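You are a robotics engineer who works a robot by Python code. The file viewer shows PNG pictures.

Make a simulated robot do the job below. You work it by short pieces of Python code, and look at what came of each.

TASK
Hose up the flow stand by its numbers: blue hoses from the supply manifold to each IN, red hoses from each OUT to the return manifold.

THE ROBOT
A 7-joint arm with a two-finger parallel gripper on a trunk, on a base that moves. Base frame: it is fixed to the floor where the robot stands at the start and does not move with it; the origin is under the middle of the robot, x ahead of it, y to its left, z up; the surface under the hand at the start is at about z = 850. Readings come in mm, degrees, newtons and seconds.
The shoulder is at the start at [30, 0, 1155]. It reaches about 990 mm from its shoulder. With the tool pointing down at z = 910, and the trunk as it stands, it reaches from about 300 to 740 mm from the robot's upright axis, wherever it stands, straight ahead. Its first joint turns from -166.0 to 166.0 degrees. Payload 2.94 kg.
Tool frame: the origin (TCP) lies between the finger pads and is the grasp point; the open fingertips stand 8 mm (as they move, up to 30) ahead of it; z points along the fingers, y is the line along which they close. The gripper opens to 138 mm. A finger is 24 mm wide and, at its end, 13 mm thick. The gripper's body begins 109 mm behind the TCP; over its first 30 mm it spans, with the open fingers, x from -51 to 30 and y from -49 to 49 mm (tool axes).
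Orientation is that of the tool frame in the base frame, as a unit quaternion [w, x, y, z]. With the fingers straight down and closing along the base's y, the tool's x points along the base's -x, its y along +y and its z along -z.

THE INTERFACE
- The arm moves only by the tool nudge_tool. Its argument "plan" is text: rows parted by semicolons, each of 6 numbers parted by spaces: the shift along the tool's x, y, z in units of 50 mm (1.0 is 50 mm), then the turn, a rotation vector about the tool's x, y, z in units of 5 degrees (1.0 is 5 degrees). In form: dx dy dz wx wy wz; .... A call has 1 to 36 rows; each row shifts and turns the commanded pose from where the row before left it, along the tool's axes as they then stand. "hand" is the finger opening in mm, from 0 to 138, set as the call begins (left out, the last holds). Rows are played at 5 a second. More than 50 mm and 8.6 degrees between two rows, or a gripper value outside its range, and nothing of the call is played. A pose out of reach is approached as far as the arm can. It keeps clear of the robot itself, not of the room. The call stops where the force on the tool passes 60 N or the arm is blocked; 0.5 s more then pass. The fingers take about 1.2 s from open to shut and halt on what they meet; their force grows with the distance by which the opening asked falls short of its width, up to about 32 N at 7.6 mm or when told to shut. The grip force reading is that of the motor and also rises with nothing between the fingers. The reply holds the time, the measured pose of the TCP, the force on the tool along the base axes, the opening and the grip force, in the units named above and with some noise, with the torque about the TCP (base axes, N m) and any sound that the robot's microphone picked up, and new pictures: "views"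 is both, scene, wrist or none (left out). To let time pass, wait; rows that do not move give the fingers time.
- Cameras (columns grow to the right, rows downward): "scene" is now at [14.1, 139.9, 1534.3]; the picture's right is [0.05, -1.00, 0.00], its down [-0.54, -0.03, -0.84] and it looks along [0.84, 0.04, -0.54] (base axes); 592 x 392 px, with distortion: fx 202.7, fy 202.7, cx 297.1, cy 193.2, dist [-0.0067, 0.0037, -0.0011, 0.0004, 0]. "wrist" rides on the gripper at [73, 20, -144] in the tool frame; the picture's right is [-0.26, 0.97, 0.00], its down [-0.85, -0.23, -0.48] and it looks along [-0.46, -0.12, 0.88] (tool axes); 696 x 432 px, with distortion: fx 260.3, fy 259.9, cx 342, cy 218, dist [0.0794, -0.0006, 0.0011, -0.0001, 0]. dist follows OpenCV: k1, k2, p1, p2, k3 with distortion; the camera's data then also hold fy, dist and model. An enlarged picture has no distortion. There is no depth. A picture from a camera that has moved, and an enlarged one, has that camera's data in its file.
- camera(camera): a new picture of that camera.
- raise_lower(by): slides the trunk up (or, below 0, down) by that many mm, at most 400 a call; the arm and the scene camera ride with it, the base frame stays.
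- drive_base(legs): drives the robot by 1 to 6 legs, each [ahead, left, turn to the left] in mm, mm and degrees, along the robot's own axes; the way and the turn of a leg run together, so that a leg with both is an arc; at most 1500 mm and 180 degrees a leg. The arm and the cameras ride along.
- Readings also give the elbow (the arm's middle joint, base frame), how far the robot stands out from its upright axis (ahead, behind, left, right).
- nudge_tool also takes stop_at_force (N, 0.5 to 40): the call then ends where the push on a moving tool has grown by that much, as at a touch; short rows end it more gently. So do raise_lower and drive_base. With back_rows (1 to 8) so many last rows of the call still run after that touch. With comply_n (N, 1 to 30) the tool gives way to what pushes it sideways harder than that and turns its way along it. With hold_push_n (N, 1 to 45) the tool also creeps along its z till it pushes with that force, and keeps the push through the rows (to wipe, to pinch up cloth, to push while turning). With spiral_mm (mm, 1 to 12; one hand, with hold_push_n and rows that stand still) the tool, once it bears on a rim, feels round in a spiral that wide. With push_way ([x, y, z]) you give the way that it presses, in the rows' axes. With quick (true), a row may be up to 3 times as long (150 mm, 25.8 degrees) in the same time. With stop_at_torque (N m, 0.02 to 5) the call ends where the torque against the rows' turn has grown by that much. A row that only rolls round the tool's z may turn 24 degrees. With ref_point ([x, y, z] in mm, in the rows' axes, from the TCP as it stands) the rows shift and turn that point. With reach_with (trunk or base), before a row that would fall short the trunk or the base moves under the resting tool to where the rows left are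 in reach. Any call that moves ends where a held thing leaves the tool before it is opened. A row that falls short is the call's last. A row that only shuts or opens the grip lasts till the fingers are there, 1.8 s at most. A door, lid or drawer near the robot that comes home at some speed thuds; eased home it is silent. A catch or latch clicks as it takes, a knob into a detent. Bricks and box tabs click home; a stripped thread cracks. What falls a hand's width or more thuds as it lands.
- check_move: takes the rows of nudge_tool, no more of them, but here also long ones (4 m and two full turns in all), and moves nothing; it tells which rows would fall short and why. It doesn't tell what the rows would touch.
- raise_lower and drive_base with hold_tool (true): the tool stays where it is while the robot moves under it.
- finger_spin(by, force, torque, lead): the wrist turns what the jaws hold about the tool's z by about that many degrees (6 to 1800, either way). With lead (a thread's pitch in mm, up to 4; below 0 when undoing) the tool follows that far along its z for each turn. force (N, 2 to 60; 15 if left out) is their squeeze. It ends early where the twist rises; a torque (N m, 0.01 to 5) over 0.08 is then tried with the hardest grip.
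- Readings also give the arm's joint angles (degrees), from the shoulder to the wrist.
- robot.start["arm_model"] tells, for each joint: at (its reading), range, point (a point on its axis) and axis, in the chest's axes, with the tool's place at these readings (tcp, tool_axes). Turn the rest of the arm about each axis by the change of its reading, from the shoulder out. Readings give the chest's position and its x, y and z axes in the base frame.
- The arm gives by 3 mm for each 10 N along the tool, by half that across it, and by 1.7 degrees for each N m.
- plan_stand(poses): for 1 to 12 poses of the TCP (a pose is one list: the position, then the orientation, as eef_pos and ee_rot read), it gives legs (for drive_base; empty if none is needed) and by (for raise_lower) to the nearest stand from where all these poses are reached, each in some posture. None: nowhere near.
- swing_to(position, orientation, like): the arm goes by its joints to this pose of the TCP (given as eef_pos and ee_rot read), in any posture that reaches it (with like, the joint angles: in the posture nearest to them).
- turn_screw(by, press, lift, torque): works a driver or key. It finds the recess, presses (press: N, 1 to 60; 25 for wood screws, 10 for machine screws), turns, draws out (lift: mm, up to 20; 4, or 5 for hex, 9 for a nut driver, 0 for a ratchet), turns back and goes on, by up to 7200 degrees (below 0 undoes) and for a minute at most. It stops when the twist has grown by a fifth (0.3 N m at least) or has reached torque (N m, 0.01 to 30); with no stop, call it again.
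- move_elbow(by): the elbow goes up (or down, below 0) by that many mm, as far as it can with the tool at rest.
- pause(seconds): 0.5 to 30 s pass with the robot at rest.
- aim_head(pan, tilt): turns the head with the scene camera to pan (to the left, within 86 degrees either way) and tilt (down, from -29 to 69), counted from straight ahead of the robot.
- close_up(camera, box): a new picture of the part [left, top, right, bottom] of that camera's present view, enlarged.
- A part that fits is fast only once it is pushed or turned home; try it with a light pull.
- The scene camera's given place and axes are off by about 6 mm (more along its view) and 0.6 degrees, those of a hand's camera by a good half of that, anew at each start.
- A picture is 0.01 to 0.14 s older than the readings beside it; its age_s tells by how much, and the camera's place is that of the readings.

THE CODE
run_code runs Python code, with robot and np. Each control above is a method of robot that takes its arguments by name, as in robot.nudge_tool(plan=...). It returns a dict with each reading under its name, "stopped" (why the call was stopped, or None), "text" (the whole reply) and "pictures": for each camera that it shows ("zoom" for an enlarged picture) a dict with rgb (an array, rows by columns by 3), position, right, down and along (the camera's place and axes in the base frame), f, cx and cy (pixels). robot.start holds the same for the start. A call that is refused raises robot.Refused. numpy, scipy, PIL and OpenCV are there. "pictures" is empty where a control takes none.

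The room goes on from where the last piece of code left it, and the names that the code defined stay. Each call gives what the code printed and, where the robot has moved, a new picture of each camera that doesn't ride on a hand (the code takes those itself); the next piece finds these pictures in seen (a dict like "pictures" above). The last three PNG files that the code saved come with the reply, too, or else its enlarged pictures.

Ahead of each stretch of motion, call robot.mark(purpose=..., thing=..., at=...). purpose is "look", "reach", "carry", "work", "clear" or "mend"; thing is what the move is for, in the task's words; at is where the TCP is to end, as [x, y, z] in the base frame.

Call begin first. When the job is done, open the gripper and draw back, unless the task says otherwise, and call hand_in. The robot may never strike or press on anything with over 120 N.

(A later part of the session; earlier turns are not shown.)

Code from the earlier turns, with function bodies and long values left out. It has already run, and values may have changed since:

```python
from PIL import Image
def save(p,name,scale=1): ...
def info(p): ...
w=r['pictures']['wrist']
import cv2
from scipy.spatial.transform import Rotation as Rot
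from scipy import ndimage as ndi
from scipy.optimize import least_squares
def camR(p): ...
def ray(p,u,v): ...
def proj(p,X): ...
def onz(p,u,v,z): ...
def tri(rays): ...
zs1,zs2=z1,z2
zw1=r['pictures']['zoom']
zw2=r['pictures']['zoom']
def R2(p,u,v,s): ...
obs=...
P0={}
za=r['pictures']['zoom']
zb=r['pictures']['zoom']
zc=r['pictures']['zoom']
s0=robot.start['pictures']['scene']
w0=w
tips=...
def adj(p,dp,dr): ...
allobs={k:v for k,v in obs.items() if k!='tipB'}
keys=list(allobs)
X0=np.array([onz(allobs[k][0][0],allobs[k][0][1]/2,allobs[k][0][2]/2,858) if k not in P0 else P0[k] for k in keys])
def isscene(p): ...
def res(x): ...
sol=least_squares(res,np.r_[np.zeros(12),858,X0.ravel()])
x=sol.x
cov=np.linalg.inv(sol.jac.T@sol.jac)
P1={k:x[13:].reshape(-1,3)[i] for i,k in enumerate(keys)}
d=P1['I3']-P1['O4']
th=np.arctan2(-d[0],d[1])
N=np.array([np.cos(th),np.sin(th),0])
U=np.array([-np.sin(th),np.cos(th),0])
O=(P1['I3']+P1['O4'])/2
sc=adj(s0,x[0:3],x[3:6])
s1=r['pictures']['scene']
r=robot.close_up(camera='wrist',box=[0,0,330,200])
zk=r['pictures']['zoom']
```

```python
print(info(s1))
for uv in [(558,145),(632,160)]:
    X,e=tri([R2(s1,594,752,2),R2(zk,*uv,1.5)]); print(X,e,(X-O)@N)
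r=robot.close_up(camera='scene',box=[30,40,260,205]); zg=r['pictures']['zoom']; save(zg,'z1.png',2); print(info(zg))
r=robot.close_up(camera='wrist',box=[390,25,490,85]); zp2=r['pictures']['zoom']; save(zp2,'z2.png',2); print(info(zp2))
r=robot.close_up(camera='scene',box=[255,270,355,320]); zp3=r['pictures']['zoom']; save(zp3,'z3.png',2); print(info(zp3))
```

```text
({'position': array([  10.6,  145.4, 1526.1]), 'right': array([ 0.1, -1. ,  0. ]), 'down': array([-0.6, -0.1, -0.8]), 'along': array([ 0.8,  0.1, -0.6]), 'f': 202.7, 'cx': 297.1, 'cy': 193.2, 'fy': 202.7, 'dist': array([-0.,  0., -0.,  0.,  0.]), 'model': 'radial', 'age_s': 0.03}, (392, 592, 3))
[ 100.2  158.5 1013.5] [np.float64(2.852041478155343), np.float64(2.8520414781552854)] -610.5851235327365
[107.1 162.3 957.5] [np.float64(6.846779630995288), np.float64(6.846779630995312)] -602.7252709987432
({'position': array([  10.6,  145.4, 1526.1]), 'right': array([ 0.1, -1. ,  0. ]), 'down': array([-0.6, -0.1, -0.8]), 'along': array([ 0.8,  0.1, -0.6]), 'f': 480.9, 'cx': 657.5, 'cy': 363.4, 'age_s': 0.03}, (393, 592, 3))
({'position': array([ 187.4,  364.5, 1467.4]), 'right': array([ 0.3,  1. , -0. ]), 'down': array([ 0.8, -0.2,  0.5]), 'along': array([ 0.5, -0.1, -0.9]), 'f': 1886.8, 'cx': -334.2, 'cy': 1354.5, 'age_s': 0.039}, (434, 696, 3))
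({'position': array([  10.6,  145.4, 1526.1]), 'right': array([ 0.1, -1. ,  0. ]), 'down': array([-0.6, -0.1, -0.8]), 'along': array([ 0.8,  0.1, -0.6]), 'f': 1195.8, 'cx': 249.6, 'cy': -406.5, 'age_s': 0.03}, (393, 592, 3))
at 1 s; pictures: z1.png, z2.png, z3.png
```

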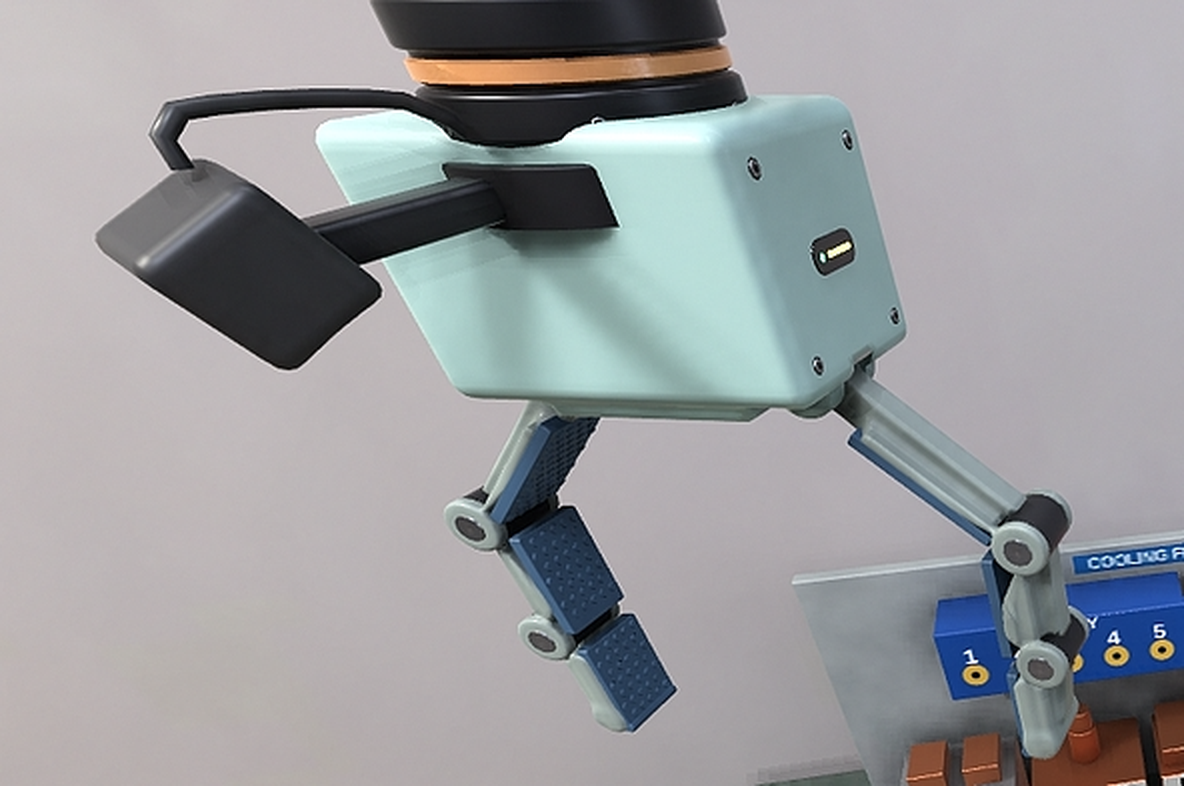

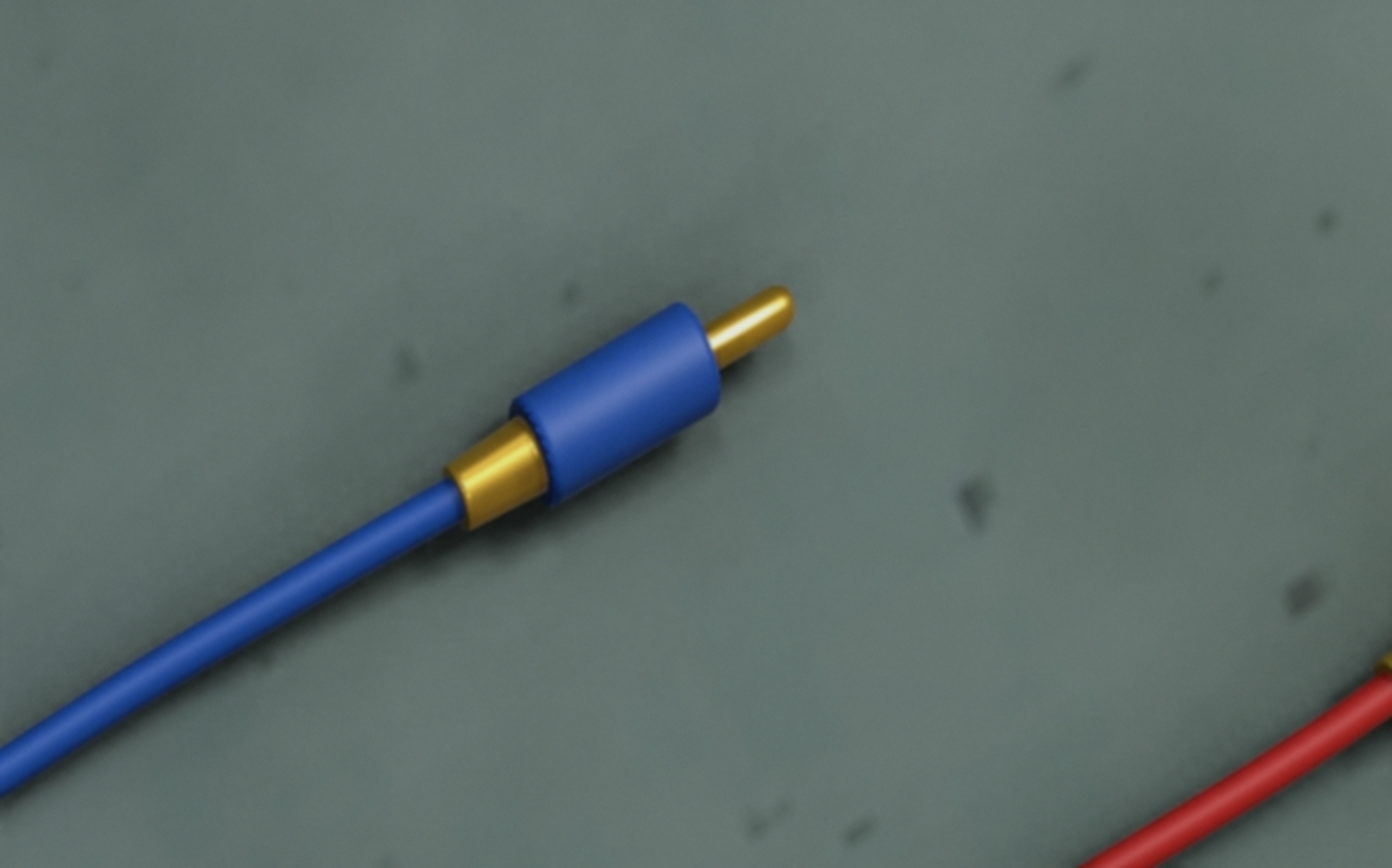

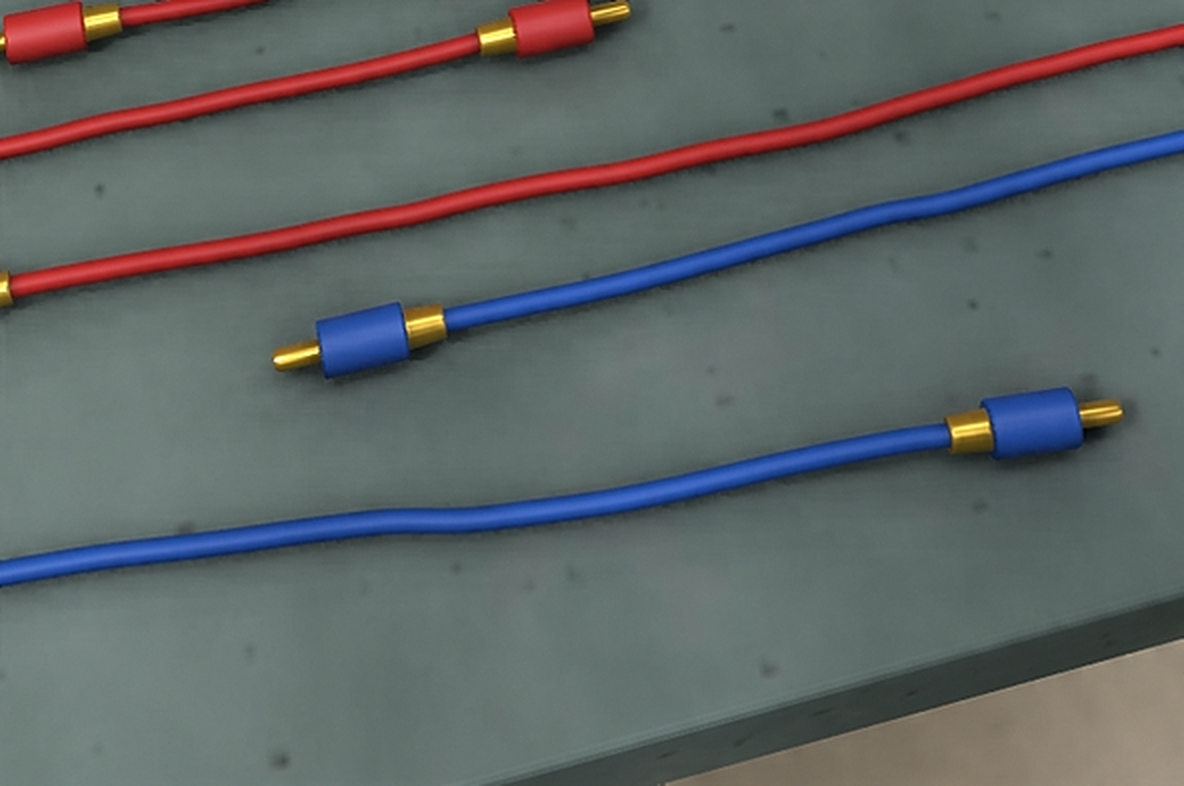

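```python
for nm,uv in [('thigh top',(755,95)),('thigh mid',(818,185)),('knee',(885,255)),('knee f',(810,297)),('pelvis',(765,70))]:
    o,d=R2(zk,*uv,1.5)
    print(nm,[ (o+d*(y-o[1])/d[1]).round().tolist() for y in (80,120,160)])
for uv in [(830,733),(853,737)]:
    for uv2 in [(810,297),(885,265)]:
        print(tri([R2(s1,*uv,2),R2(zk,*uv2,1.5)]))
def Z2(p,u,v,s,z): return onz(p,(u+.5)/s-.5,(v+.5)/s-.5,z)
pts=[Z2(zp3,*uv,2,860) for uv in [(272,361),(323,349),(405,330),(445,320)]]
print([np.linalg.norm(pts[i+1]-pts[i]) for i in range(3)])
pts=[Z2(zp3,*uv,2,860) for uv in [(1124,410),(1076,417),(988,429),(948,434)]]
print([np.linalg.norm(pts[i+1]-pts[i]) for i in range(3)])
def diam(p,a,b,s,X):
    o,d1=R2(p,*a,s);o,d2=R2(p,*b,s); return np.arccos(d1@d2)*np.linalg.norm(X-o)
print(diam(zp3,(358,310),(369,369),2,Z2(zp3,363,340,2,860)),diam(zp3,(295,345),(299,367),2,Z2(zp3,297,356,2,860)),diam(zp3,(600,278),(604,301),2,Z2(zp3,600,290,2,856)))
AM=robot.start['arm_model']
Q0=np.array(AM['at']);PT=np.array(AM['point']);AX=np.array(AM['axis']);AX/=np.linalg.norm(AX,axis=1)[:,None]
RNG=np.array(AM['range'])
def fk(q):
    Rm=np.eye(3);t=np.zeros(3);pts=[]
    for i in range(7):
        pts.append(Rm@PT[i]+t)
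        Ri=Rot.from_rotvec(AX[i]*np.radians(q[i]-Q0[i])).as_matrix()
        t=t+Rm@(PT[i]-Ri@PT[i]);Rm=Rm@Ri
    return Rm@np.array(AM['tcp'])+t,Rm@np.array(AM['tool_axes']).T,np.array(pts)
print(fk(np.zeros(7)))
```

```text
thigh top [[-21.0, 80.0, 334.0], [8.0, 120.0, 493.0], [38.0, 160.0, 653.0]]
thigh mid [[58.0, 80.0, 188.0], [76.0, 120.0, 368.0], [94.0, 160.0, 548.0]]
knee [[145.0, 80.0, -105.0], [151.0, 120.0, 116.0], [157.0, 160.0, 337.0]]
knee f [[176.0, 80.0, 410.0], [177.0, 120.0, 558.0], [179.0, 160.0, 707.0]]
pelvis [[-55.0, 80.0, 252.0], [-21.0, 120.0, 423.0], [13.0, 160.0, 594.0]]
(array([ 116.5,  204.8, 1351.5]), [np.float64(142.1197780994497), np.float64(142.1197780994498)])
(array([  95.2,  266.5, 1538. ]), [np.float64(143.47575129759647), np.float64(143.4757512975965)])
(array([ 103.8,  240.1, 1455.8]), [np.float64(143.64859258233514), np.float64(143.6485925823351)])
(array([  88.4,  286. , 1596.3]), [np.float64(142.51356807627596), np.float64(142.51356807627607)])
[np.float64(14.421933466301606), np.float64(23.414599802675), np.float64(11.576663524981154)]
[np.float64(13.662128145621063), np.float64(24.82067348269782), np.float64(11.1854823110083)]
15.32143199094712 5.676379204605487 6.091063673541964
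(array([ 29.9,   0. , 981.9]), array([[ 1., -0., -0.],
       [ 0.,  1.,  0.],
       [ 0., -0.,  1.]]), array([[  30. ,    0. , -140. ],
       [  30. ,    0. ,    0. ],
       [  30.1,    0. ,  108. ],
       [  64.3,    0. ,  360. ],
       [  30.1,    0.1,  471.9],
       [  30.1,    0. ,  709.9],
       [  30. ,    0.1,  779.9]]))
at 1 s; pictures: none, as the robot has not moved
```

```python
UP=np.array([0,0,1.])
CAMT=np.array([73,20,-144.])
def pose_of(r):
    q=r['ee_rot']; return np.array(r['eef_pos'],float),Rot.from_quat([q[1],q[2],q[3],q[0]]).as_matrix()
def brief(r):
    print('t',r['time'],'stop',r['stopped'],'pos',r['eef_pos'],'F',r['contact_force'],'T',r['torque'],'open',r['opening'],'grip',r['grip_force'],'q',r['joint angles'],'chest',r['chest position'])
    known=('time','eef_pos','ee_rot','contact_force','torque','opening','grip_force','joint angles','elbow','trunk travel','robot x','stands out','chest','head pan')
    for l in r['text'].split('\n'):
        if not l.startswith(known): print('   >>',l)
O=np.array([677,314,0.])
tgt=O-668*N; print(tgt)
robot.mark(purpose='reach',thing='red hose (stand square to the flow stand)',at=[180,503,1323])
# an arc leg: way and turn run together, so give the way in the mean heading
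h=np.radians(19.5); c,s=np.cos(h/2),np.sin(h/2); k=(h/2)/np.sin(h/2)
leg=[float(k*(c*tgt[0]+s*tgt[1])),float(k*(-s*tgt[0]+c*tgt[1])),19.5]; print(leg)
r=robot.drive_base(legs=[leg]); print(r['text']); last=r
s2=r['pictures']['scene']; save(s2,'z1.png',2)
w2=robot.camera(camera='wrist')['pictures']['wrist']; save(w2,'z2.png',2)
```

```text
[47.3 91.1  0. ]
[62.33197450607267, 82.16801148702109, 19.5]
time: 3.8
eef_pos: [177.2, 503.3, 1322.7]
ee_rot: [0.0, -0.17, 0.985, 0.0]
contact_force: [0.9, -0.4, 0.4]
torque: [0.01, 0.03, 0.01]
opening: 137.8
grip_force: 0.2
joint angles: [-33.7, 7.0, 26.1, 75.1, -3.1, 98.7, 59.1]
elbow: [105.3, 171.1, 1511.4]
trunk travel left (down, up): [-375.0, 78.0]
robot x, y, heading: [45.1, 90.1, 19.5]
stands out: [311.0, 283.0, 438.0, 283.0]
chest position: [46.7, 91.0, 1155.6]
chest axes: [[0.9427, 0.3336, -0.0001], [-0.3336, 0.9427, -0.0001], [0.0001, 0.0001, 1.0]]
head pan, tilt: [6.5, 37.6]
at 4 s; pictures: scene, z1.png, z2.png
```

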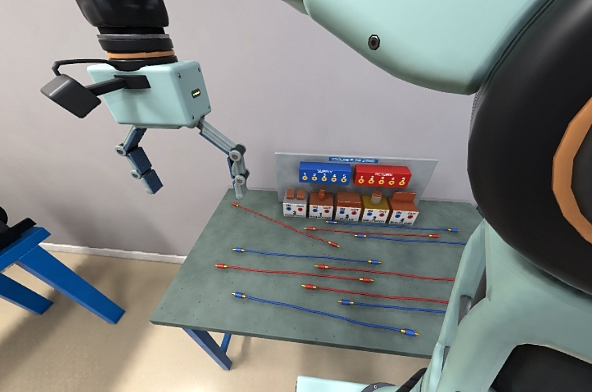

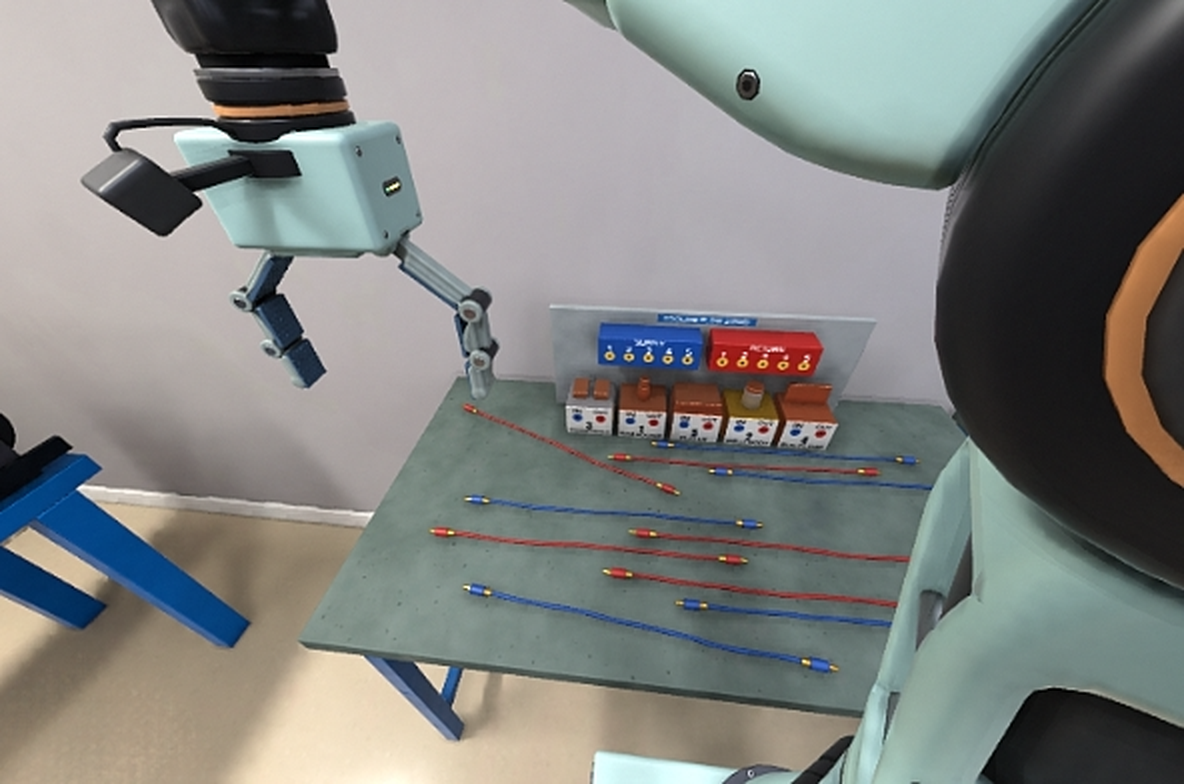

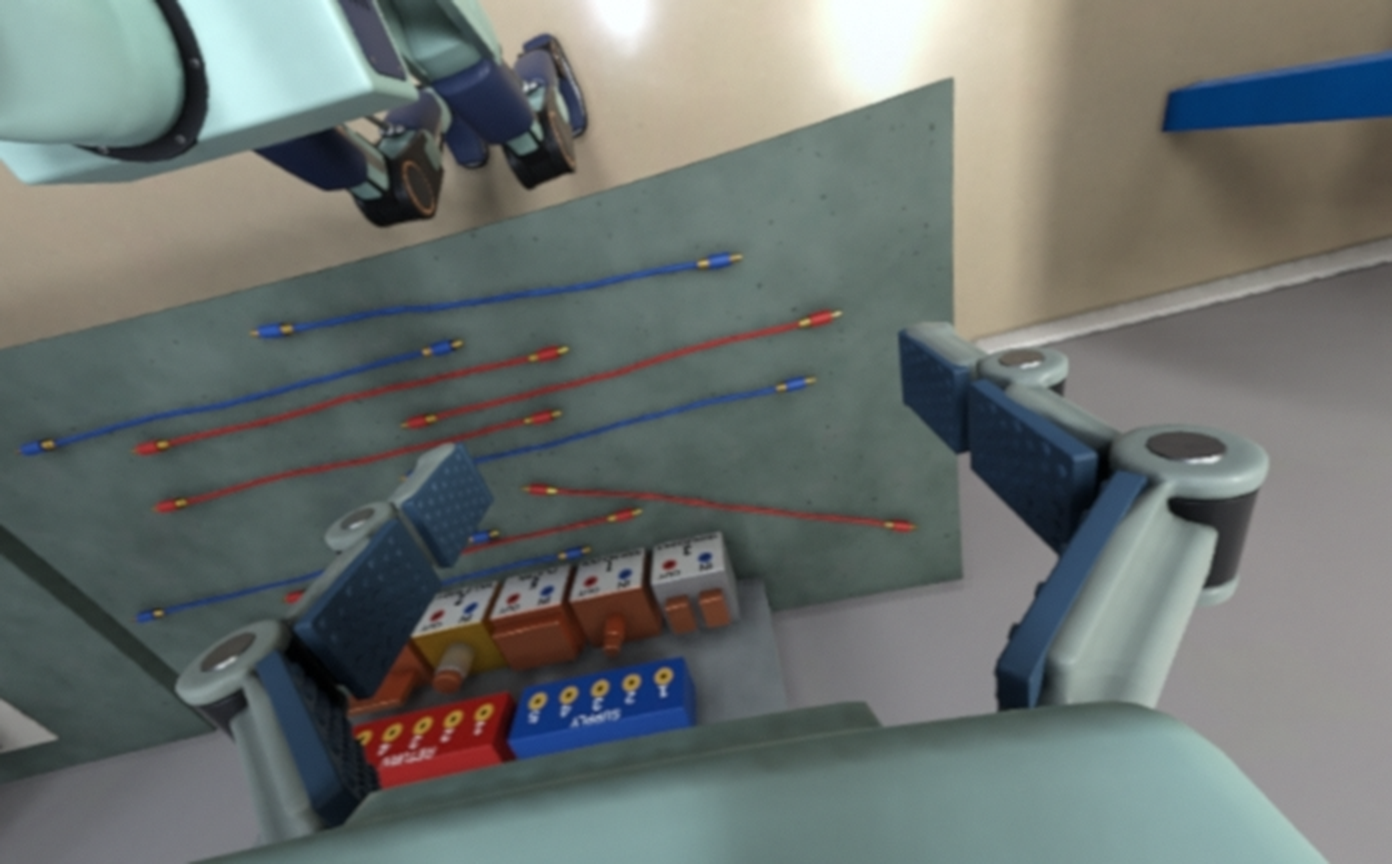

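```python
LOW=['I3','O3','I1','O1','I5','O5','I2','O2','I4','O4']; UPP=['S%d'%i for i in range(1,6)]+['R%d'%i for i in range(1,6)]
# stand: x,y,heading,zlow,zup,nup,unit pitch,in-out,manifold pitch,manifold offset
ST=np.array([677,314,19.5,905,1048,41,117.7,52,40,115.])
CE={'scene':np.zeros(6),'wrist':np.zeros(6)}
def frame(st=None):
    st=ST if st is None else st
    h=np.radians(st[2]); return np.array([st[0],st[1],0]),np.array([np.cos(h),np.sin(h),0]),np.array([-np.sin(h),np.cos(h),0])
def port(k,st=None):
    st=ST if st is None else st
    o,n,u=frame(st)
    if k in LOW:
        i=LOW.index(k); return o+u*((2-i//2)*st[6]+(0.5-i%2)*st[7])+UP*st[3]
    j=int(k[1])-1; return o+n*st[5]+u*((st[9] if k[0]=='S' else -st[9])+(2-j)*st[8])+UP*st[4]
def cal(p,cam,ce=None):
    e=CE[cam] if ce is None else ce
    M=camR(p); q=dict(p); q['position']=np.array(p['position'],float)+M.T@e[:3]
    M2=(M.T@Rot.from_rotvec(np.radians(e[3:])).as_matrix()).T
    q['right'],q['down'],q['along']=M2; return q
def SF(X):
    o,n,u=frame(); X=np.array(X,float); return np.stack([(X-o)@n,(X-o)@u,X[...,2]],-1)
def W(n_,u_,z_):
    o,n,u=frame(); return o+n*n_+u*u_+UP*z_
def rectify(q,C,e1,e2,half,res):
    hx,hy=(half,half) if np.isscalar(half) else half
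    gx=np.arange(-hx,hx+1e-6,1/res);gy=np.arange(-hy,hy+1e-6,1/res);A,B=np.meshgrid(gx,gy)
    X=C+A[...,None]*e1+B[...,None]*e2
    uv=proj(q,X.reshape(-1,3)).reshape(A.shape+(2,)).astype(np.float32)
    return cv2.remap(q['rgb'],uv[...,0],uv[...,1],cv2.INTER_CUBIC,borderValue=(0,0,0))
def ringscore(img,k):
    f=img.astype(float)+8;s=f.sum(-1);r,g,b=f[...,0]/s,f[...,1]/s,f[...,2]/s
    if k[0]=='S': return (r-b)*3+0.3
    if k[0]=='R': return (g-0.27)*8
    if k[0]=='I': return (b-r-0.2)*5
    return (r-g-0.2)*5
def findport(p,cam,k,search=14,dbg=None):
    q=cal(p,cam);o,n,u=frame();C=port(k);res=5;half=search+16
    uv=proj(q,C)[0];H,Wd=p['rgb'].shape[:2]
    if not(0<uv[0]<Wd and 0<uv[1]<H) or (C-q['position'])@q['along']<0: return None
    img=rectify(q,C,-u,-UP,half,res);S=np.clip(ringscore(img,k),-1,1)
    g=np.arange(-15*res,15*res+1)/res;rr=np.hypot(*np.meshgrid(g,g))
    T=((rr>6)&(rr<10))*1.0;T/=T.sum();T2=((rr>12)&(rr<14.5))*1.0;T-=T2/T2.sum()
    m=cv2.matchTemplate(S.astype(np.float32),T.astype(np.float32),cv2.TM_CCORR)
    iy,ix=np.unravel_index(m.argmax(),m.shape)
    if m.max()<0.7: return None
    c=np.array([ix,iy])/res+15-half
    # refine on the luminance edge of the dark bore and the ring's outer edge
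    L=ndi.gaussian_filter(img.astype(float),(1,1,0));ang=np.linspace(0,2*np.pi,72,endpoint=False);rad=np.arange(8.5,14,0.1)
    for it in range(2):
        px=(c[0]+np.outer(np.cos(ang),rad)+half)*res;py=(c[1]+np.outer(np.sin(ang),rad)+half)*res
        v=np.stack([ndi.map_coordinates(L[...,j],[py,px],order=1) for j in range(3)],-1)
        gr=np.linalg.norm(np.gradient(v,axis=1),axis=-1);re=rad[gr.argmax(1)]
        A=np.c_[np.cos(ang),np.sin(ang),np.ones(72)]
        s=least_squares(lambda x:A@x-re,[0,0,np.median(re)],loss='cauchy',f_scale=0.15);c=c+s.x[:2]
    good=np.mean(np.abs(s.fun)<0.45)
    if dbg is not None:
        im=img.copy();cv2.circle(im,tuple(((c+half)*res).round().astype(int).tolist()),int(round(s.x[2]*res)),(0,255,0),1);dbg.append(im)
    if good<0.7: return None
    X=C-u*c[0]-UP*c[1]
    return proj(q,X)[0],c,s.x[2],good
OBS=[] # (picture id, cam, pic, port, uv)
def addports(pid,p,cam,keys=None,search=14,verbose=True,dbg=None):
    out={}
    for k in keys or LOW+UPP:
        f=findport(p,cam,k,search,dbg)
        if f is None: continue
        OBS.append((pid,cam,{a:b for a,b in p.items() if a!='rgb'},k,f[0])); out[k]=f
    if verbose: print(pid,{k:(round(f[1][0],1),round(f[1][1],1),round(f[2],1)) for k,f in out.items()}.__repr__().replace('np.float64',''))
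    return out
def zoomat(cam,p,pts,margin=12,minw=0):
    uv=proj(cal(p,cam),pts);H,Wd=p['rgb'].shape[:2]
    lo=uv.min(0)-margin;hi=uv.max(0)+margin
    b=[max(0,lo[0]),max(0,lo[1]),min(Wd,hi[0]),min(H,hi[1])]
    return robot.close_up(camera=cam,box=[int(round(v)) for v in b])['pictures']['zoom']
CE['scene']=np.r_[0,0,0,camR(s0)@x[3:6]]; CE['wrist']=np.r_[0,0,0,camR(w0)@x[9:12]]; print(CE)
zA=zoomat('scene',s2,[port(k) for k in ['I3','S1','O5','S5']],8); zB=zoomat('scene',s2,[port(k) for k in ['I5','R1','O4','R5']],8)
zC=zoomat('wrist',w2,[port(k) for k in ['I3','S1','O2','R4']],10)
dbg=[]
addports('s2',zA,'scene',dbg=dbg);addports('s2',zB,'scene',dbg=dbg);addports('w2',zC,'wrist',dbg=dbg)
addports('s0',zs1,'scene');addports('s0',zs2,'scene');addports('w0',zw1,'wrist');addports('w0',zw2,'wrist')
def mosaic(ims,n,name):
    h,w_=ims[0].shape[:2];ims=ims+[np.zeros_like(ims[0])]*(-len(ims)%n)
    Image.fromarray(np.vstack([np.hstack(ims[i:i+n]) for i in range(0,len(ims),n)])).save(name)
mosaic([cv2.resize(d,(150,150)) for d in dbg],9,'z1.png'); save(zA,'z2.png',2)
```

```text
{'scene': array([ 0. ,  0. ,  0. , -0.7, -0. ,  0.7]), 'wrist': array([ 0. ,  0. ,  0. , -0. ,  0.2, -0. ])}
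s2 {'I3': ((1.6), (-6.8), (10.5)), 'O3': ((1.2), (-6.6), (10.5)), 'I1': ((1.0), (-6.4), (10.5)), 'O1': ((0.6), (-6.3), (10.5)), 'I5': ((0.3), (-6.0), (10.5)), 'O5': ((-0.1), (-5.9), (10.5)), 'S1': ((1.8), (-5.5), (10.5)), 'S2': ((1.6), (-5.4), (10.5)), 'S3': ((1.5), (-5.2), (10.5)), 'S4': ((1.3), (-5.1), (10.5)), 'S5': ((1.1), (-5.0), (10.5))}
s2 {'I5': ((0.5), (-5.9), (10.5)), 'O5': ((0.1), (-5.8), (10.5)), 'I2': ((-0.0), (-5.6), (10.5)), 'O2': ((-0.4), (-5.4), (10.5)), 'I4': ((-0.5), (-5.3), (10.5)), 'O4': ((-0.8), (-5.1), (10.5)), 'S5': ((1.2), (-5.0), (10.5)), 'R1': ((0.8), (-4.8), (10.5)), 'R2': ((0.7), (-4.7), (10.5)), 'R3': ((0.6), (-4.6), (10.5)), 'R4': ((0.4), (-4.5), (10.5)), 'R5': ((0.2), (-4.4), (10.5))}
w2 {'I3': ((-6.8), (-13.5), (10.0)), 'O3': ((-8.1), (-13.4), (10.0)), 'I1': ((-9.4), (-13.4), (10.0)), 'O1': ((-10.6), (-13.4), (9.9)), 'I5': ((-12.1), (-13.2), (10.0)), 'O5': ((-13.4), (-13.2), (9.9)), 'I2': ((-14.8), (-13.2), (9.9)), 'O2': ((-16.1), (-13.2), (10.0)), 'S1': ((-6.9), (-8.9), (10.6)), 'S2': ((-7.6), (-8.9), (10.6)), 'S3': ((-8.3), (-8.9), (10.6)), 'S4': ((-9.1), (-8.8), (10.6)), 'S5': ((-9.9), (-8.8), (10.6)), 'R1': ((-11.5), (-8.7), (10.5)), 'R2': ((-12.2), (-8.6), (10.6)), 'R3': ((-13.0), (-8.5), (10.5)), 'R4': ((-13.9), (-8.5), (10.6))}
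s0 {'I3': ((-0.2), (-4.3), (10.5)), 'O3': ((-0.5), (-4.3), (10.5)), 'I1': ((-0.5), (-4.3), (10.5)), 'O1': ((-0.8), (-4.4), (10.5)), 'I5': ((-0.9), (-4.4), (10.5)), 'O5': ((-1.2), (-4.4), (10.5)), 'S1': ((-0.3), (-3.8), (10.5)), 'S4': ((-0.5), (-3.9), (10.5)), 'S5': ((-0.6), (-3.9), (10.5)), 'R1': ((-0.9), (-3.9), (10.5)), 'R2': ((-2.7), (-3.5), (9.0))}
s0 {'I5': ((-0.6), (-4.8), (10.5)), 'O5': ((-0.8), (-4.7), (10.5)), 'I2': ((-0.9), (-4.8), (10.5)), 'O2': ((-1.2), (-4.7), (10.5)), 'I4': ((-1.2), (-4.7), (10.5)), 'O4': ((-1.5), (-4.7), (10.5)), 'S5': ((-0.4), (-3.9), (10.5)), 'R1': ((-0.7), (-4.0), (10.5)), 'R2': ((-0.8), (-4.0), (10.6)), 'R3': ((-0.8), (-3.9), (10.5)), 'R4': ((-0.9), (-4.0), (10.5)), 'R5': ((-1.0), (-3.9), (10.5))}
w0 {'I3': ((-2.0), (-5.7), (10.1)), 'O3': ((-2.8), (-5.7), (10.1)), 'I1': ((-3.4), (-5.7), (10.1)), 'O1': ((-4.3), (-5.8), (10.0)), 'I5': ((-4.9), (-5.8), (10.0)), 'O5': ((-5.9), (-5.8), (10.0)), 'I2': ((-6.4), (-5.8), (10.1)), 'S1': ((-2.5), (-3.0), (10.7)), 'S2': ((-2.9), (-3.1), (10.7)), 'S3': ((-3.4), (-3.1), (10.7)), 'S4': ((-3.8), (-3.1), (10.7)), 'S5': ((-4.3), (-3.1), (10.7)), 'R1': ((-5.2), (-3.1), (10.7)), 'R2': ((-5.7), (-3.2), (10.7))}
w0 {'O1': ((-4.3), (-5.9), (10.1)), 'I5': ((-5.1), (-6.0), (10.0)), 'O5': ((-5.9), (-6.0), (10.1)), 'I2': ((-6.6), (-6.1), (10.0)), 'O2': ((-7.5), (-6.2), (9.9)), 'I4': ((-8.3), (-6.1), (10.0)), 'O4': ((-9.0), (-6.2), (9.9)), 'S3': ((-3.3), (-3.2), (10.7)), 'S4': ((-3.8), (-3.2), (10.7)), 'S5': ((-4.4), (-3.3), (10.7)), 'R1': ((-5.3), (-3.2), (10.6)), 'R2': ((-5.7), (-3.3), (10.7)), 'R3': ((-6.2), (-3.2), (10.6)), 'R4': ((-6.6), (-3.3), (10.7)), 'R5': ((-7.2), (-3.3), (10.6))}
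at 4 s; pictures: z1.png, z2.png
```

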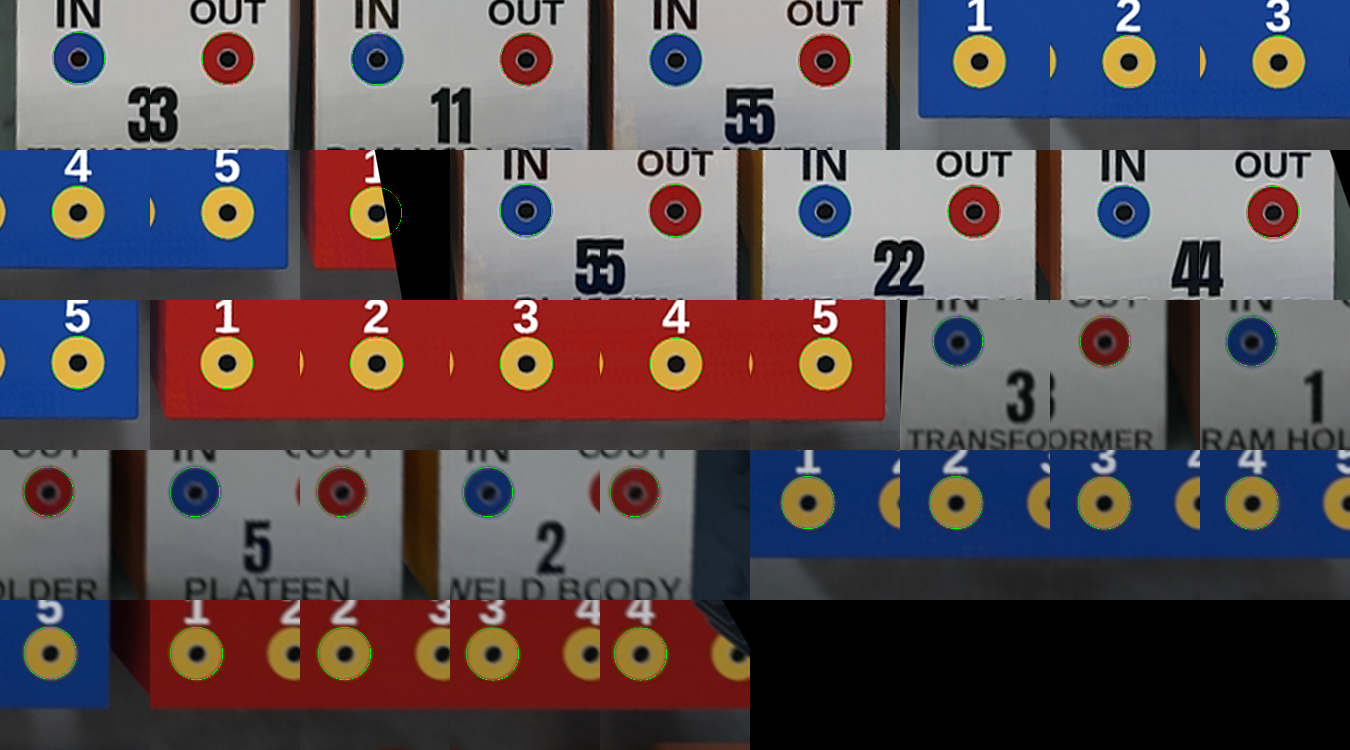

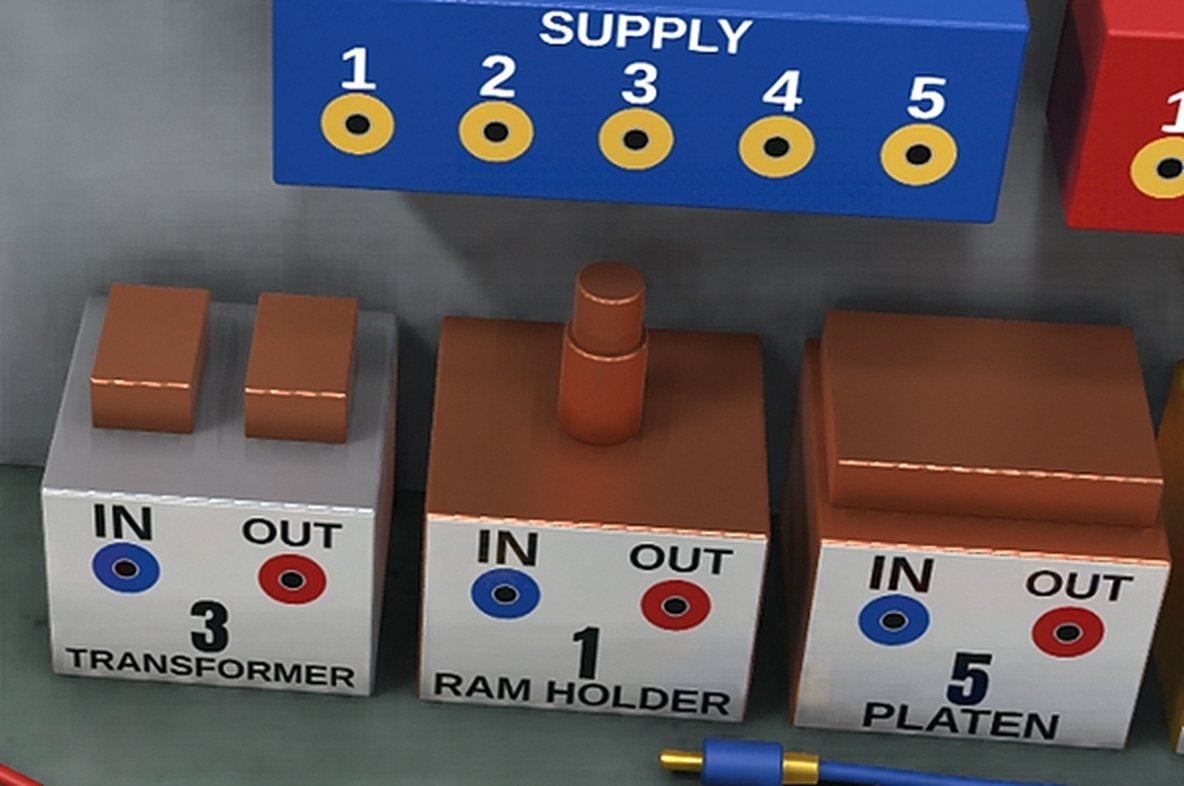

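```python
OBS=[o for o in OBS if not(o[0]=='s0' and o[3]=='R2' and o[2]['f']<1222)]
STP=np.array([677,314,19.5,905,1048,41,118,52,40,115.]);STS=np.array([30,30,2,20,20,5,2,2,0.3,3.])
def shift_pic(q,d):
    Rz=Rot.from_rotvec(np.radians(d[3:])).as_matrix();q=dict(q);q['position']=q['position']+d[:3]
    for k in('right','down','along'): q[k]=Rz@q[k]
    return q
XTRA=[]
def bundle(verbose=True,sp=0.3,sr=0.04):
    global ST
    groups={}
    for pid,cam,p,k,uv in OBS: groups.setdefault((pid,cam,p['f'],p['cx'],p['cy']),[p,[],[]]); g=groups[(pid,cam,p['f'],p['cx'],p['cy'])];g[1].append(k);g[2].append(uv)
    pids=sorted({g[0] for g in groups})
    def res(x,rep=False):
        st=x[:10];ce={'scene':x[10:16],'wrist':x[16:22]};od=x[22:25];pv=x[25:].reshape(-1,6)
        out=[(st-STP)/STS,x[10:13]/[4,4,6],x[13:16]/0.45,x[16:19]/[2.2,2.2,3.3],x[19:22]/0.28,od/[3,3,0.3],(pv/np.r_[[sp]*3,[sr]*3]).ravel()]
        PP={k:port(k,st) for k in LOW+UPP}
        for (pid,cam,*_),(p,ks,uvs) in groups.items():
            q=shift_pic(cal(p,cam,ce[cam]),pv[pids.index(pid)])
            if pid in('s0','w0'):
                Rz=Rot.from_euler('z',od[2],degrees=True).as_matrix();q['position']=Rz@q['position']+[od[0],od[1],0]
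                for k in('right','down','along'): q[k]=Rz@q[k]
            X=np.array([PP[k] for k in ks]);dep=(X-q['position'])@q['along']
            e=(proj(q,X)-np.array(uvs))*dep[:,None]/q['f']
            if rep: print(pid,len(ks),'rms mm %.2f'%np.sqrt((e**2).mean()),np.round(pv[pids.index(pid)],2).tolist())
            out.append((e/0.12).ravel())
        for f in XTRA: out.append(np.atleast_1d(f(st,ce)))
        return np.concatenate(out)
    s=least_squares(res,np.r_[ST,CE['scene'],CE['wrist'],np.zeros(3+6*len(pids))],loss='soft_l1',f_scale=2)
    ST=s.x[:10];CE['scene']=s.x[10:16];CE['wrist']=s.x[16:22];sd=np.sqrt(np.diag(np.linalg.inv(s.jac.T@s.jac)))
    if verbose: res(s.x,True)
    for nm,a,b in[('stand',0,10),('scene',10,16),('wrist',16,22),('odo',22,25)]: print(nm,np.round(s.x[a:b],2).tolist(),'sd',np.round(sd[a:b],2).tolist())
bundle()
```

```text
s2 11 rms mm 0.04 [0.23, 0.12, -0.18, 0.01, -0.01, 0.02]
s2 12 rms mm 0.04 [0.23, 0.12, -0.18, 0.01, -0.01, 0.02]
w2 17 rms mm 0.03 [-0.25, -0.14, -0.22, -0.06, 0.09, -0.03]
s0 10 rms mm 0.11 [-0.27, -0.01, 0.16, -0.0, 0.02, -0.02]
s0 12 rms mm 0.07 [-0.27, -0.01, 0.16, -0.0, 0.02, -0.02]
w0 14 rms mm 0.06 [0.29, 0.03, 0.24, 0.03, -0.14, 0.04]
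w0 15 rms mm 0.05 [0.29, 0.03, 0.24, 0.03, -0.14, 0.04]
stand [683.88, 318.13, 19.53, 902.9, 1046.92, 40.23, 118.06, 52.01, 40.05, 115.07] sd [4.38, 3.19, 0.23, 4.32, 3.77, 0.41, 0.68, 0.3, 0.23, 0.66]
scene [-2.29, -2.75, 4.53, -1.0, -0.03, 0.57] sd [2.23, 2.25, 2.82, 0.12, 0.18, 0.14]
wrist [-1.2, 0.47, -1.93, 0.19, 0.11, -0.1] sd [2.03, 1.91, 2.85, 0.12, 0.12, 0.21]
odo [1.91, 1.41, -0.09] sd [1.08, 1.19, 0.05]
at 4 s; pictures: none, as the robot has not moved
```

```python
ZT=850.4; RS=7.75; LS=24.; LP=14.; RP=2.85; LF=12.
def topview(p,cam,name,z=None,nr=(-500,200),ur=(-660,660),res=1.0,grid=100):
    o,n,u=frame();z=ZT+5 if z is None else z
    C=W(np.mean(nr),np.mean(ur),z);hx=(ur[1]-ur[0])/2;hy=(nr[1]-nr[0])/2
    img=rectify(cal(p,cam),C,-u,-n,(hx,hy),res).copy()
    for uu in range(int(np.ceil(ur[0]/grid))*grid,int(ur[1])+1,grid):
        for nn in range(int(np.ceil(nr[0]/grid))*grid,int(nr[1])+1,grid):
            cv2.drawMarker(img,(int((ur[1]-uu)*res),int((nr[1]-nn)*res)),(255,255,255),cv2.MARKER_CROSS,7,1)
        cv2.putText(img,str(uu),(int((ur[1]-uu)*res)-12,img.shape[0]-4),0,0.4,(255,255,0),1)
    for nn in range(int(np.ceil(nr[0]/grid))*grid,int(nr[1])+1,grid): cv2.putText(img,str(nn),(2,int((nr[1]-nn)*res)+4),0,0.4,(255,255,0),1)
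    if name: Image.fromarray(img).save(name)
    return img
def adir(yaw):
    o,n,u=frame();y=np.radians(yaw);return n*np.cos(y)+u*np.sin(y)
def toolR(yaw,th):
    a=adir(yaw);t=np.radians(th);z=a*np.sin(t)-UP*np.cos(t);x_=-(a*np.cos(t)+UP*np.sin(t));return np.c_[x_,np.cross(z,x_),z]
def yawth(Rm):
    o,n,u=frame();y=Rm[:,1];a=np.cross(y,UP);a/=np.linalg.norm(a)
    return np.degrees(np.arctan2(a@u,a@n)),np.degrees(np.arctan2(Rm[:,2]@a,-Rm[2,2]))
def rows_from(poses,p0,R0):
    rows=[]
    for p,Rm in poses:
        d=R0.T@(p-p0)/50;w_=np.degrees(Rot.from_matrix(R0.T@Rm).as_rotvec())/5
        rows.append(np.r_[d,w_]);p0,R0=p,Rm
    return rows
def plan_text(rows): return ';'.join(' '.join('%.4f'%v for v in r) for r in rows)
from scipy.interpolate import PchipInterpolator,CubicSpline
def cur():
    p,Rm=pose_of(last);return p,Rm
def path(wps,vmax=46,wmax=8.2,ease=2.0,vend=None,start=None):
    """wps: (n,u,z,yaw,tilt) of the TCP, or last one (pos,R). smooth curve through them"""
    p0,R0=cur() if start is None else start
    y0,t0=yawth(R0);K=[np.r_[SF(p0),y0,t0]]+[np.array(w_,float) for w_ in wps];K=np.array(K)
    K[0,3]+=360*np.round((K[1,3]-K[0,3])/360)
    sc=np.array([1/vmax]*3+[1/wmax]*2)
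    s=np.r_[0,np.cumsum(np.maximum(1e-6,np.linalg.norm(np.diff(K,axis=0)*sc,axis=1)))]
    f=PchipInterpolator(s,K);ss=np.linspace(0,s[-1],600);Q=f(ss);dQ=np.diff(Q,axis=0)
    cost=np.r_[0,np.cumsum(np.maximum(np.linalg.norm(dQ[:,:3],axis=1)/vmax,np.linalg.norm(dQ[:,3:],axis=1)/wmax)+1e-9)]
    T=cost[-1];e2=ease if vend is None else vend
    for nrow in range(1,200):
        i=np.arange(nrow);v=np.minimum(1,np.minimum((i+1)/(ease+1),(nrow-i)/(e2+1)))
        if v.sum()>=T: break
    c=np.cumsum(v)/v.sum()*T;Qs=f(np.interp(c,cost,ss))
    E0=Rot.from_matrix(toolR(y0,t0).T@R0).as_rotvec()
    poses=[(W(*q[:3]),toolR(q[3],q[4])@Rot.from_rotvec(E0*(1-cc/T)).as_matrix()) for q,cc in zip(Qs,c)]
    return rows_from(poses,p0,R0)
def go(wps,hand=None,check=True,vmax=46,wmax=8.2,ease=2.0,vend=None,quiet=False,**kw):
    global last
    rows=path(wps,vmax,wmax,ease,vend)
    if check and len(rows)<=36:
        c=robot.check_move(plan=plan_text(rows))
        if 'short' in c['text'] and 'no row' not in c['text'].lower(): print('CHECK:',c['text'])
    for i in range(0,len(rows),36):
        a=dict(plan=plan_text(rows[i:i+36]),**kw)
        if hand is not None and i==0: a['hand']=hand
        last=robot.nudge_tool(**a)
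        if last['stopped']: break
    if not quiet: brief(last);p,Rm=cur();print('   stand frame',SF(p),np.array(yawth(Rm)),'rows',len(rows))
    return last
zt=robot.close_up(camera='scene',box=[200,180,480,360])['pictures']['zoom']
topview(zt,'scene','z1.png',z=ZT+RS)
zq=zoomat('scene',s2,[W(-150,30,858),W(-110,130,858)],10); topview(zq,'scene','z2.png',z=ZT+RS,nr=(-200,-80),ur=(0,160),res=6,grid=20)
rows=path([(-130,100,1000,-112,22)]);print(len(rows));print(robot.check_move(plan=plan_text(rows)))
```

```text
16
{'stopped': None, 'text': 'every row is in reach', 'every row is in reach': '', 'pictures': {}}
at 4 s; pictures: scene, z1.png, z2.png
```

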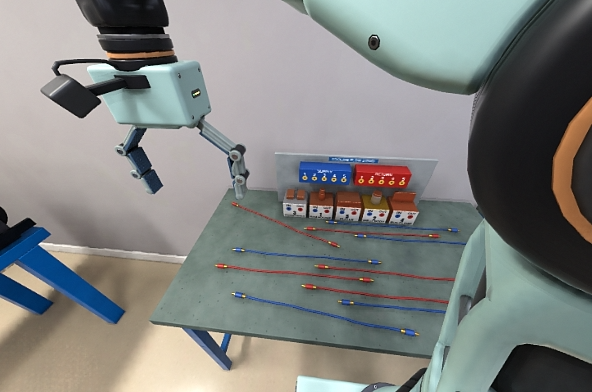

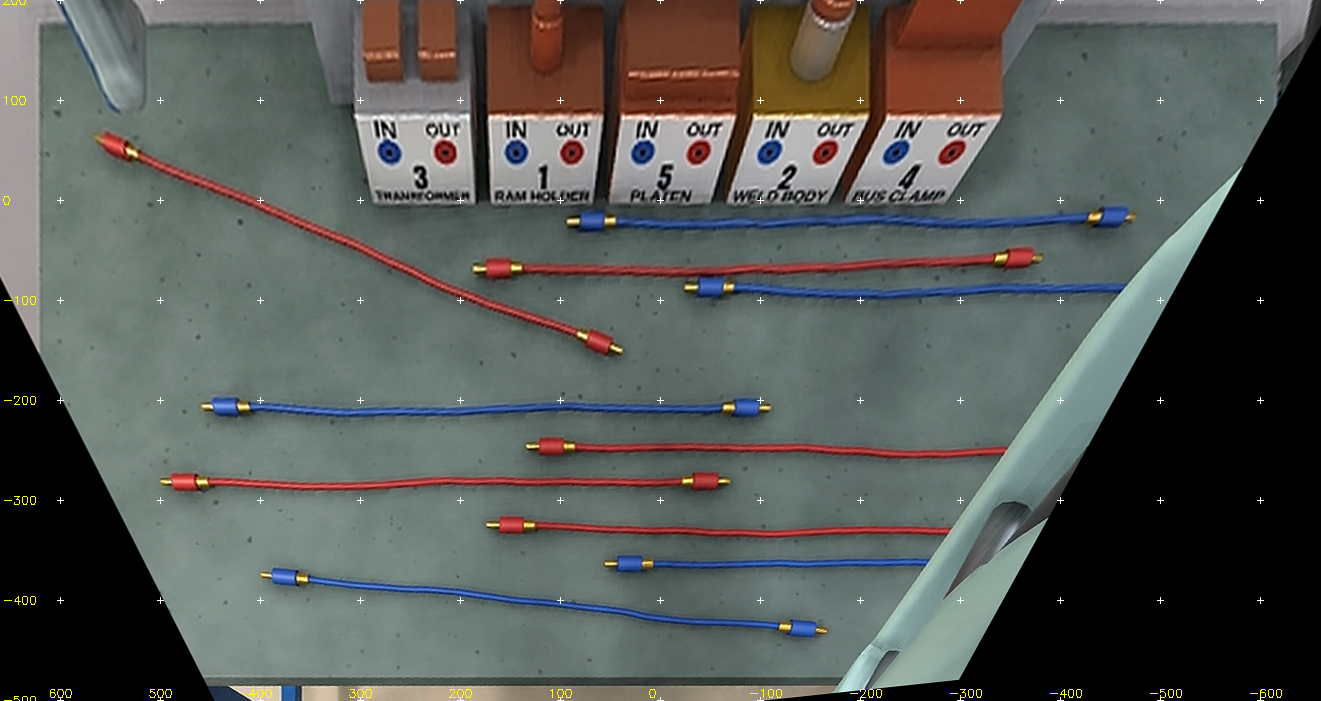

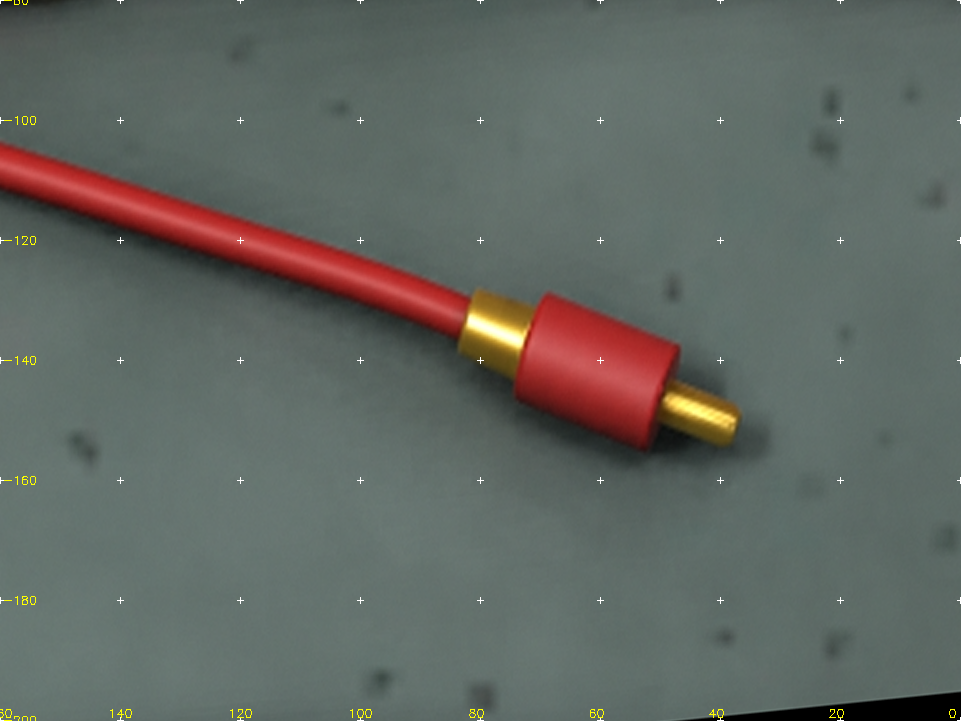

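```python
TZ=27.;FW=12.
def grasp_tcp(Fn,Fu,yaw,th,clear=1.5,margin=2.5):
    a=adir(yaw);Rm=toolR(yaw,th);t=np.radians(th)
    Ck=W(Fn,Fu,ZT+clear)-a*(2*FW*np.cos(t)+margin)
    return Ck-FW*Rm[:,0]-TZ*Rm[:,2]
def wp(p,yaw,th): return tuple(SF(p))+(yaw,th)
def go(wps,hand=None,check=True,vmax=46,wmax=8.2,ease=2.0,vend=None,quiet=False,**kw):
    global last
    rows=path(wps,vmax,wmax,ease,vend)
    if check:
        c=robot.check_move(plan=plan_text(rows[:36]))
        if 'every row is in reach' not in c['text']: print('CHECK:',c['text']); raise RuntimeError('not in reach')
    for i in range(0,len(rows),36):
        a=dict(plan=plan_text(rows[i:i+36]),**kw)
        if hand is not None and i==0: a['hand']=hand
        last=robot.nudge_tool(**a)
        if last['stopped']: break
    if not quiet: brief(last);p,Rm=cur();print('   stand frame',SF(p),np.array(yawth(Rm)),'rows',len(rows))
    return last
g=grasp_tcp(-146,49.5,-111,22);pre=g-toolR(-111,22)[:,2]*60
robot.mark(purpose='reach',thing='red hose, plug for OUT 3',at=g.round().tolist())
go([wp(pre,-111,22)],hand=34)
w3=robot.camera(camera='wrist')['pictures']['wrist'];save(w3,'z1.png',2)
s3=robot.camera(camera='scene')['pictures']['scene']
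z3s=zoomat('scene',s3,[pre+UP*60,W(-146,49,858)],14);save(z3s,'z2.png',2)
z3w=zoomat('wrist',w3,[pre+toolR(-111,22)[:,2]*27,W(-146,49,858),W(-130,90,858)],55);save(z3w,'z3.png',2)
```

```text
t 7.3 stop None pos [530.8, 361.7, 940.4] F [0.1, 0.0, 0.8] T [-0.01, 0.03, -0.04] open 33.1 grip 0.2 q [-20.8, 46.5, -3.3, 81.1, -15.5, 67.3, 137.3] chest [46.6, 91.1, 1155.6]
   >> joints allow a turn about the tool's z of: [80.0, -340.0]
   stand frame [-129.7   92.2  940.4] [-111.1   21.7] rows 16
at 7 s; pictures: scene, z1.png, z2.png, z3.png
```

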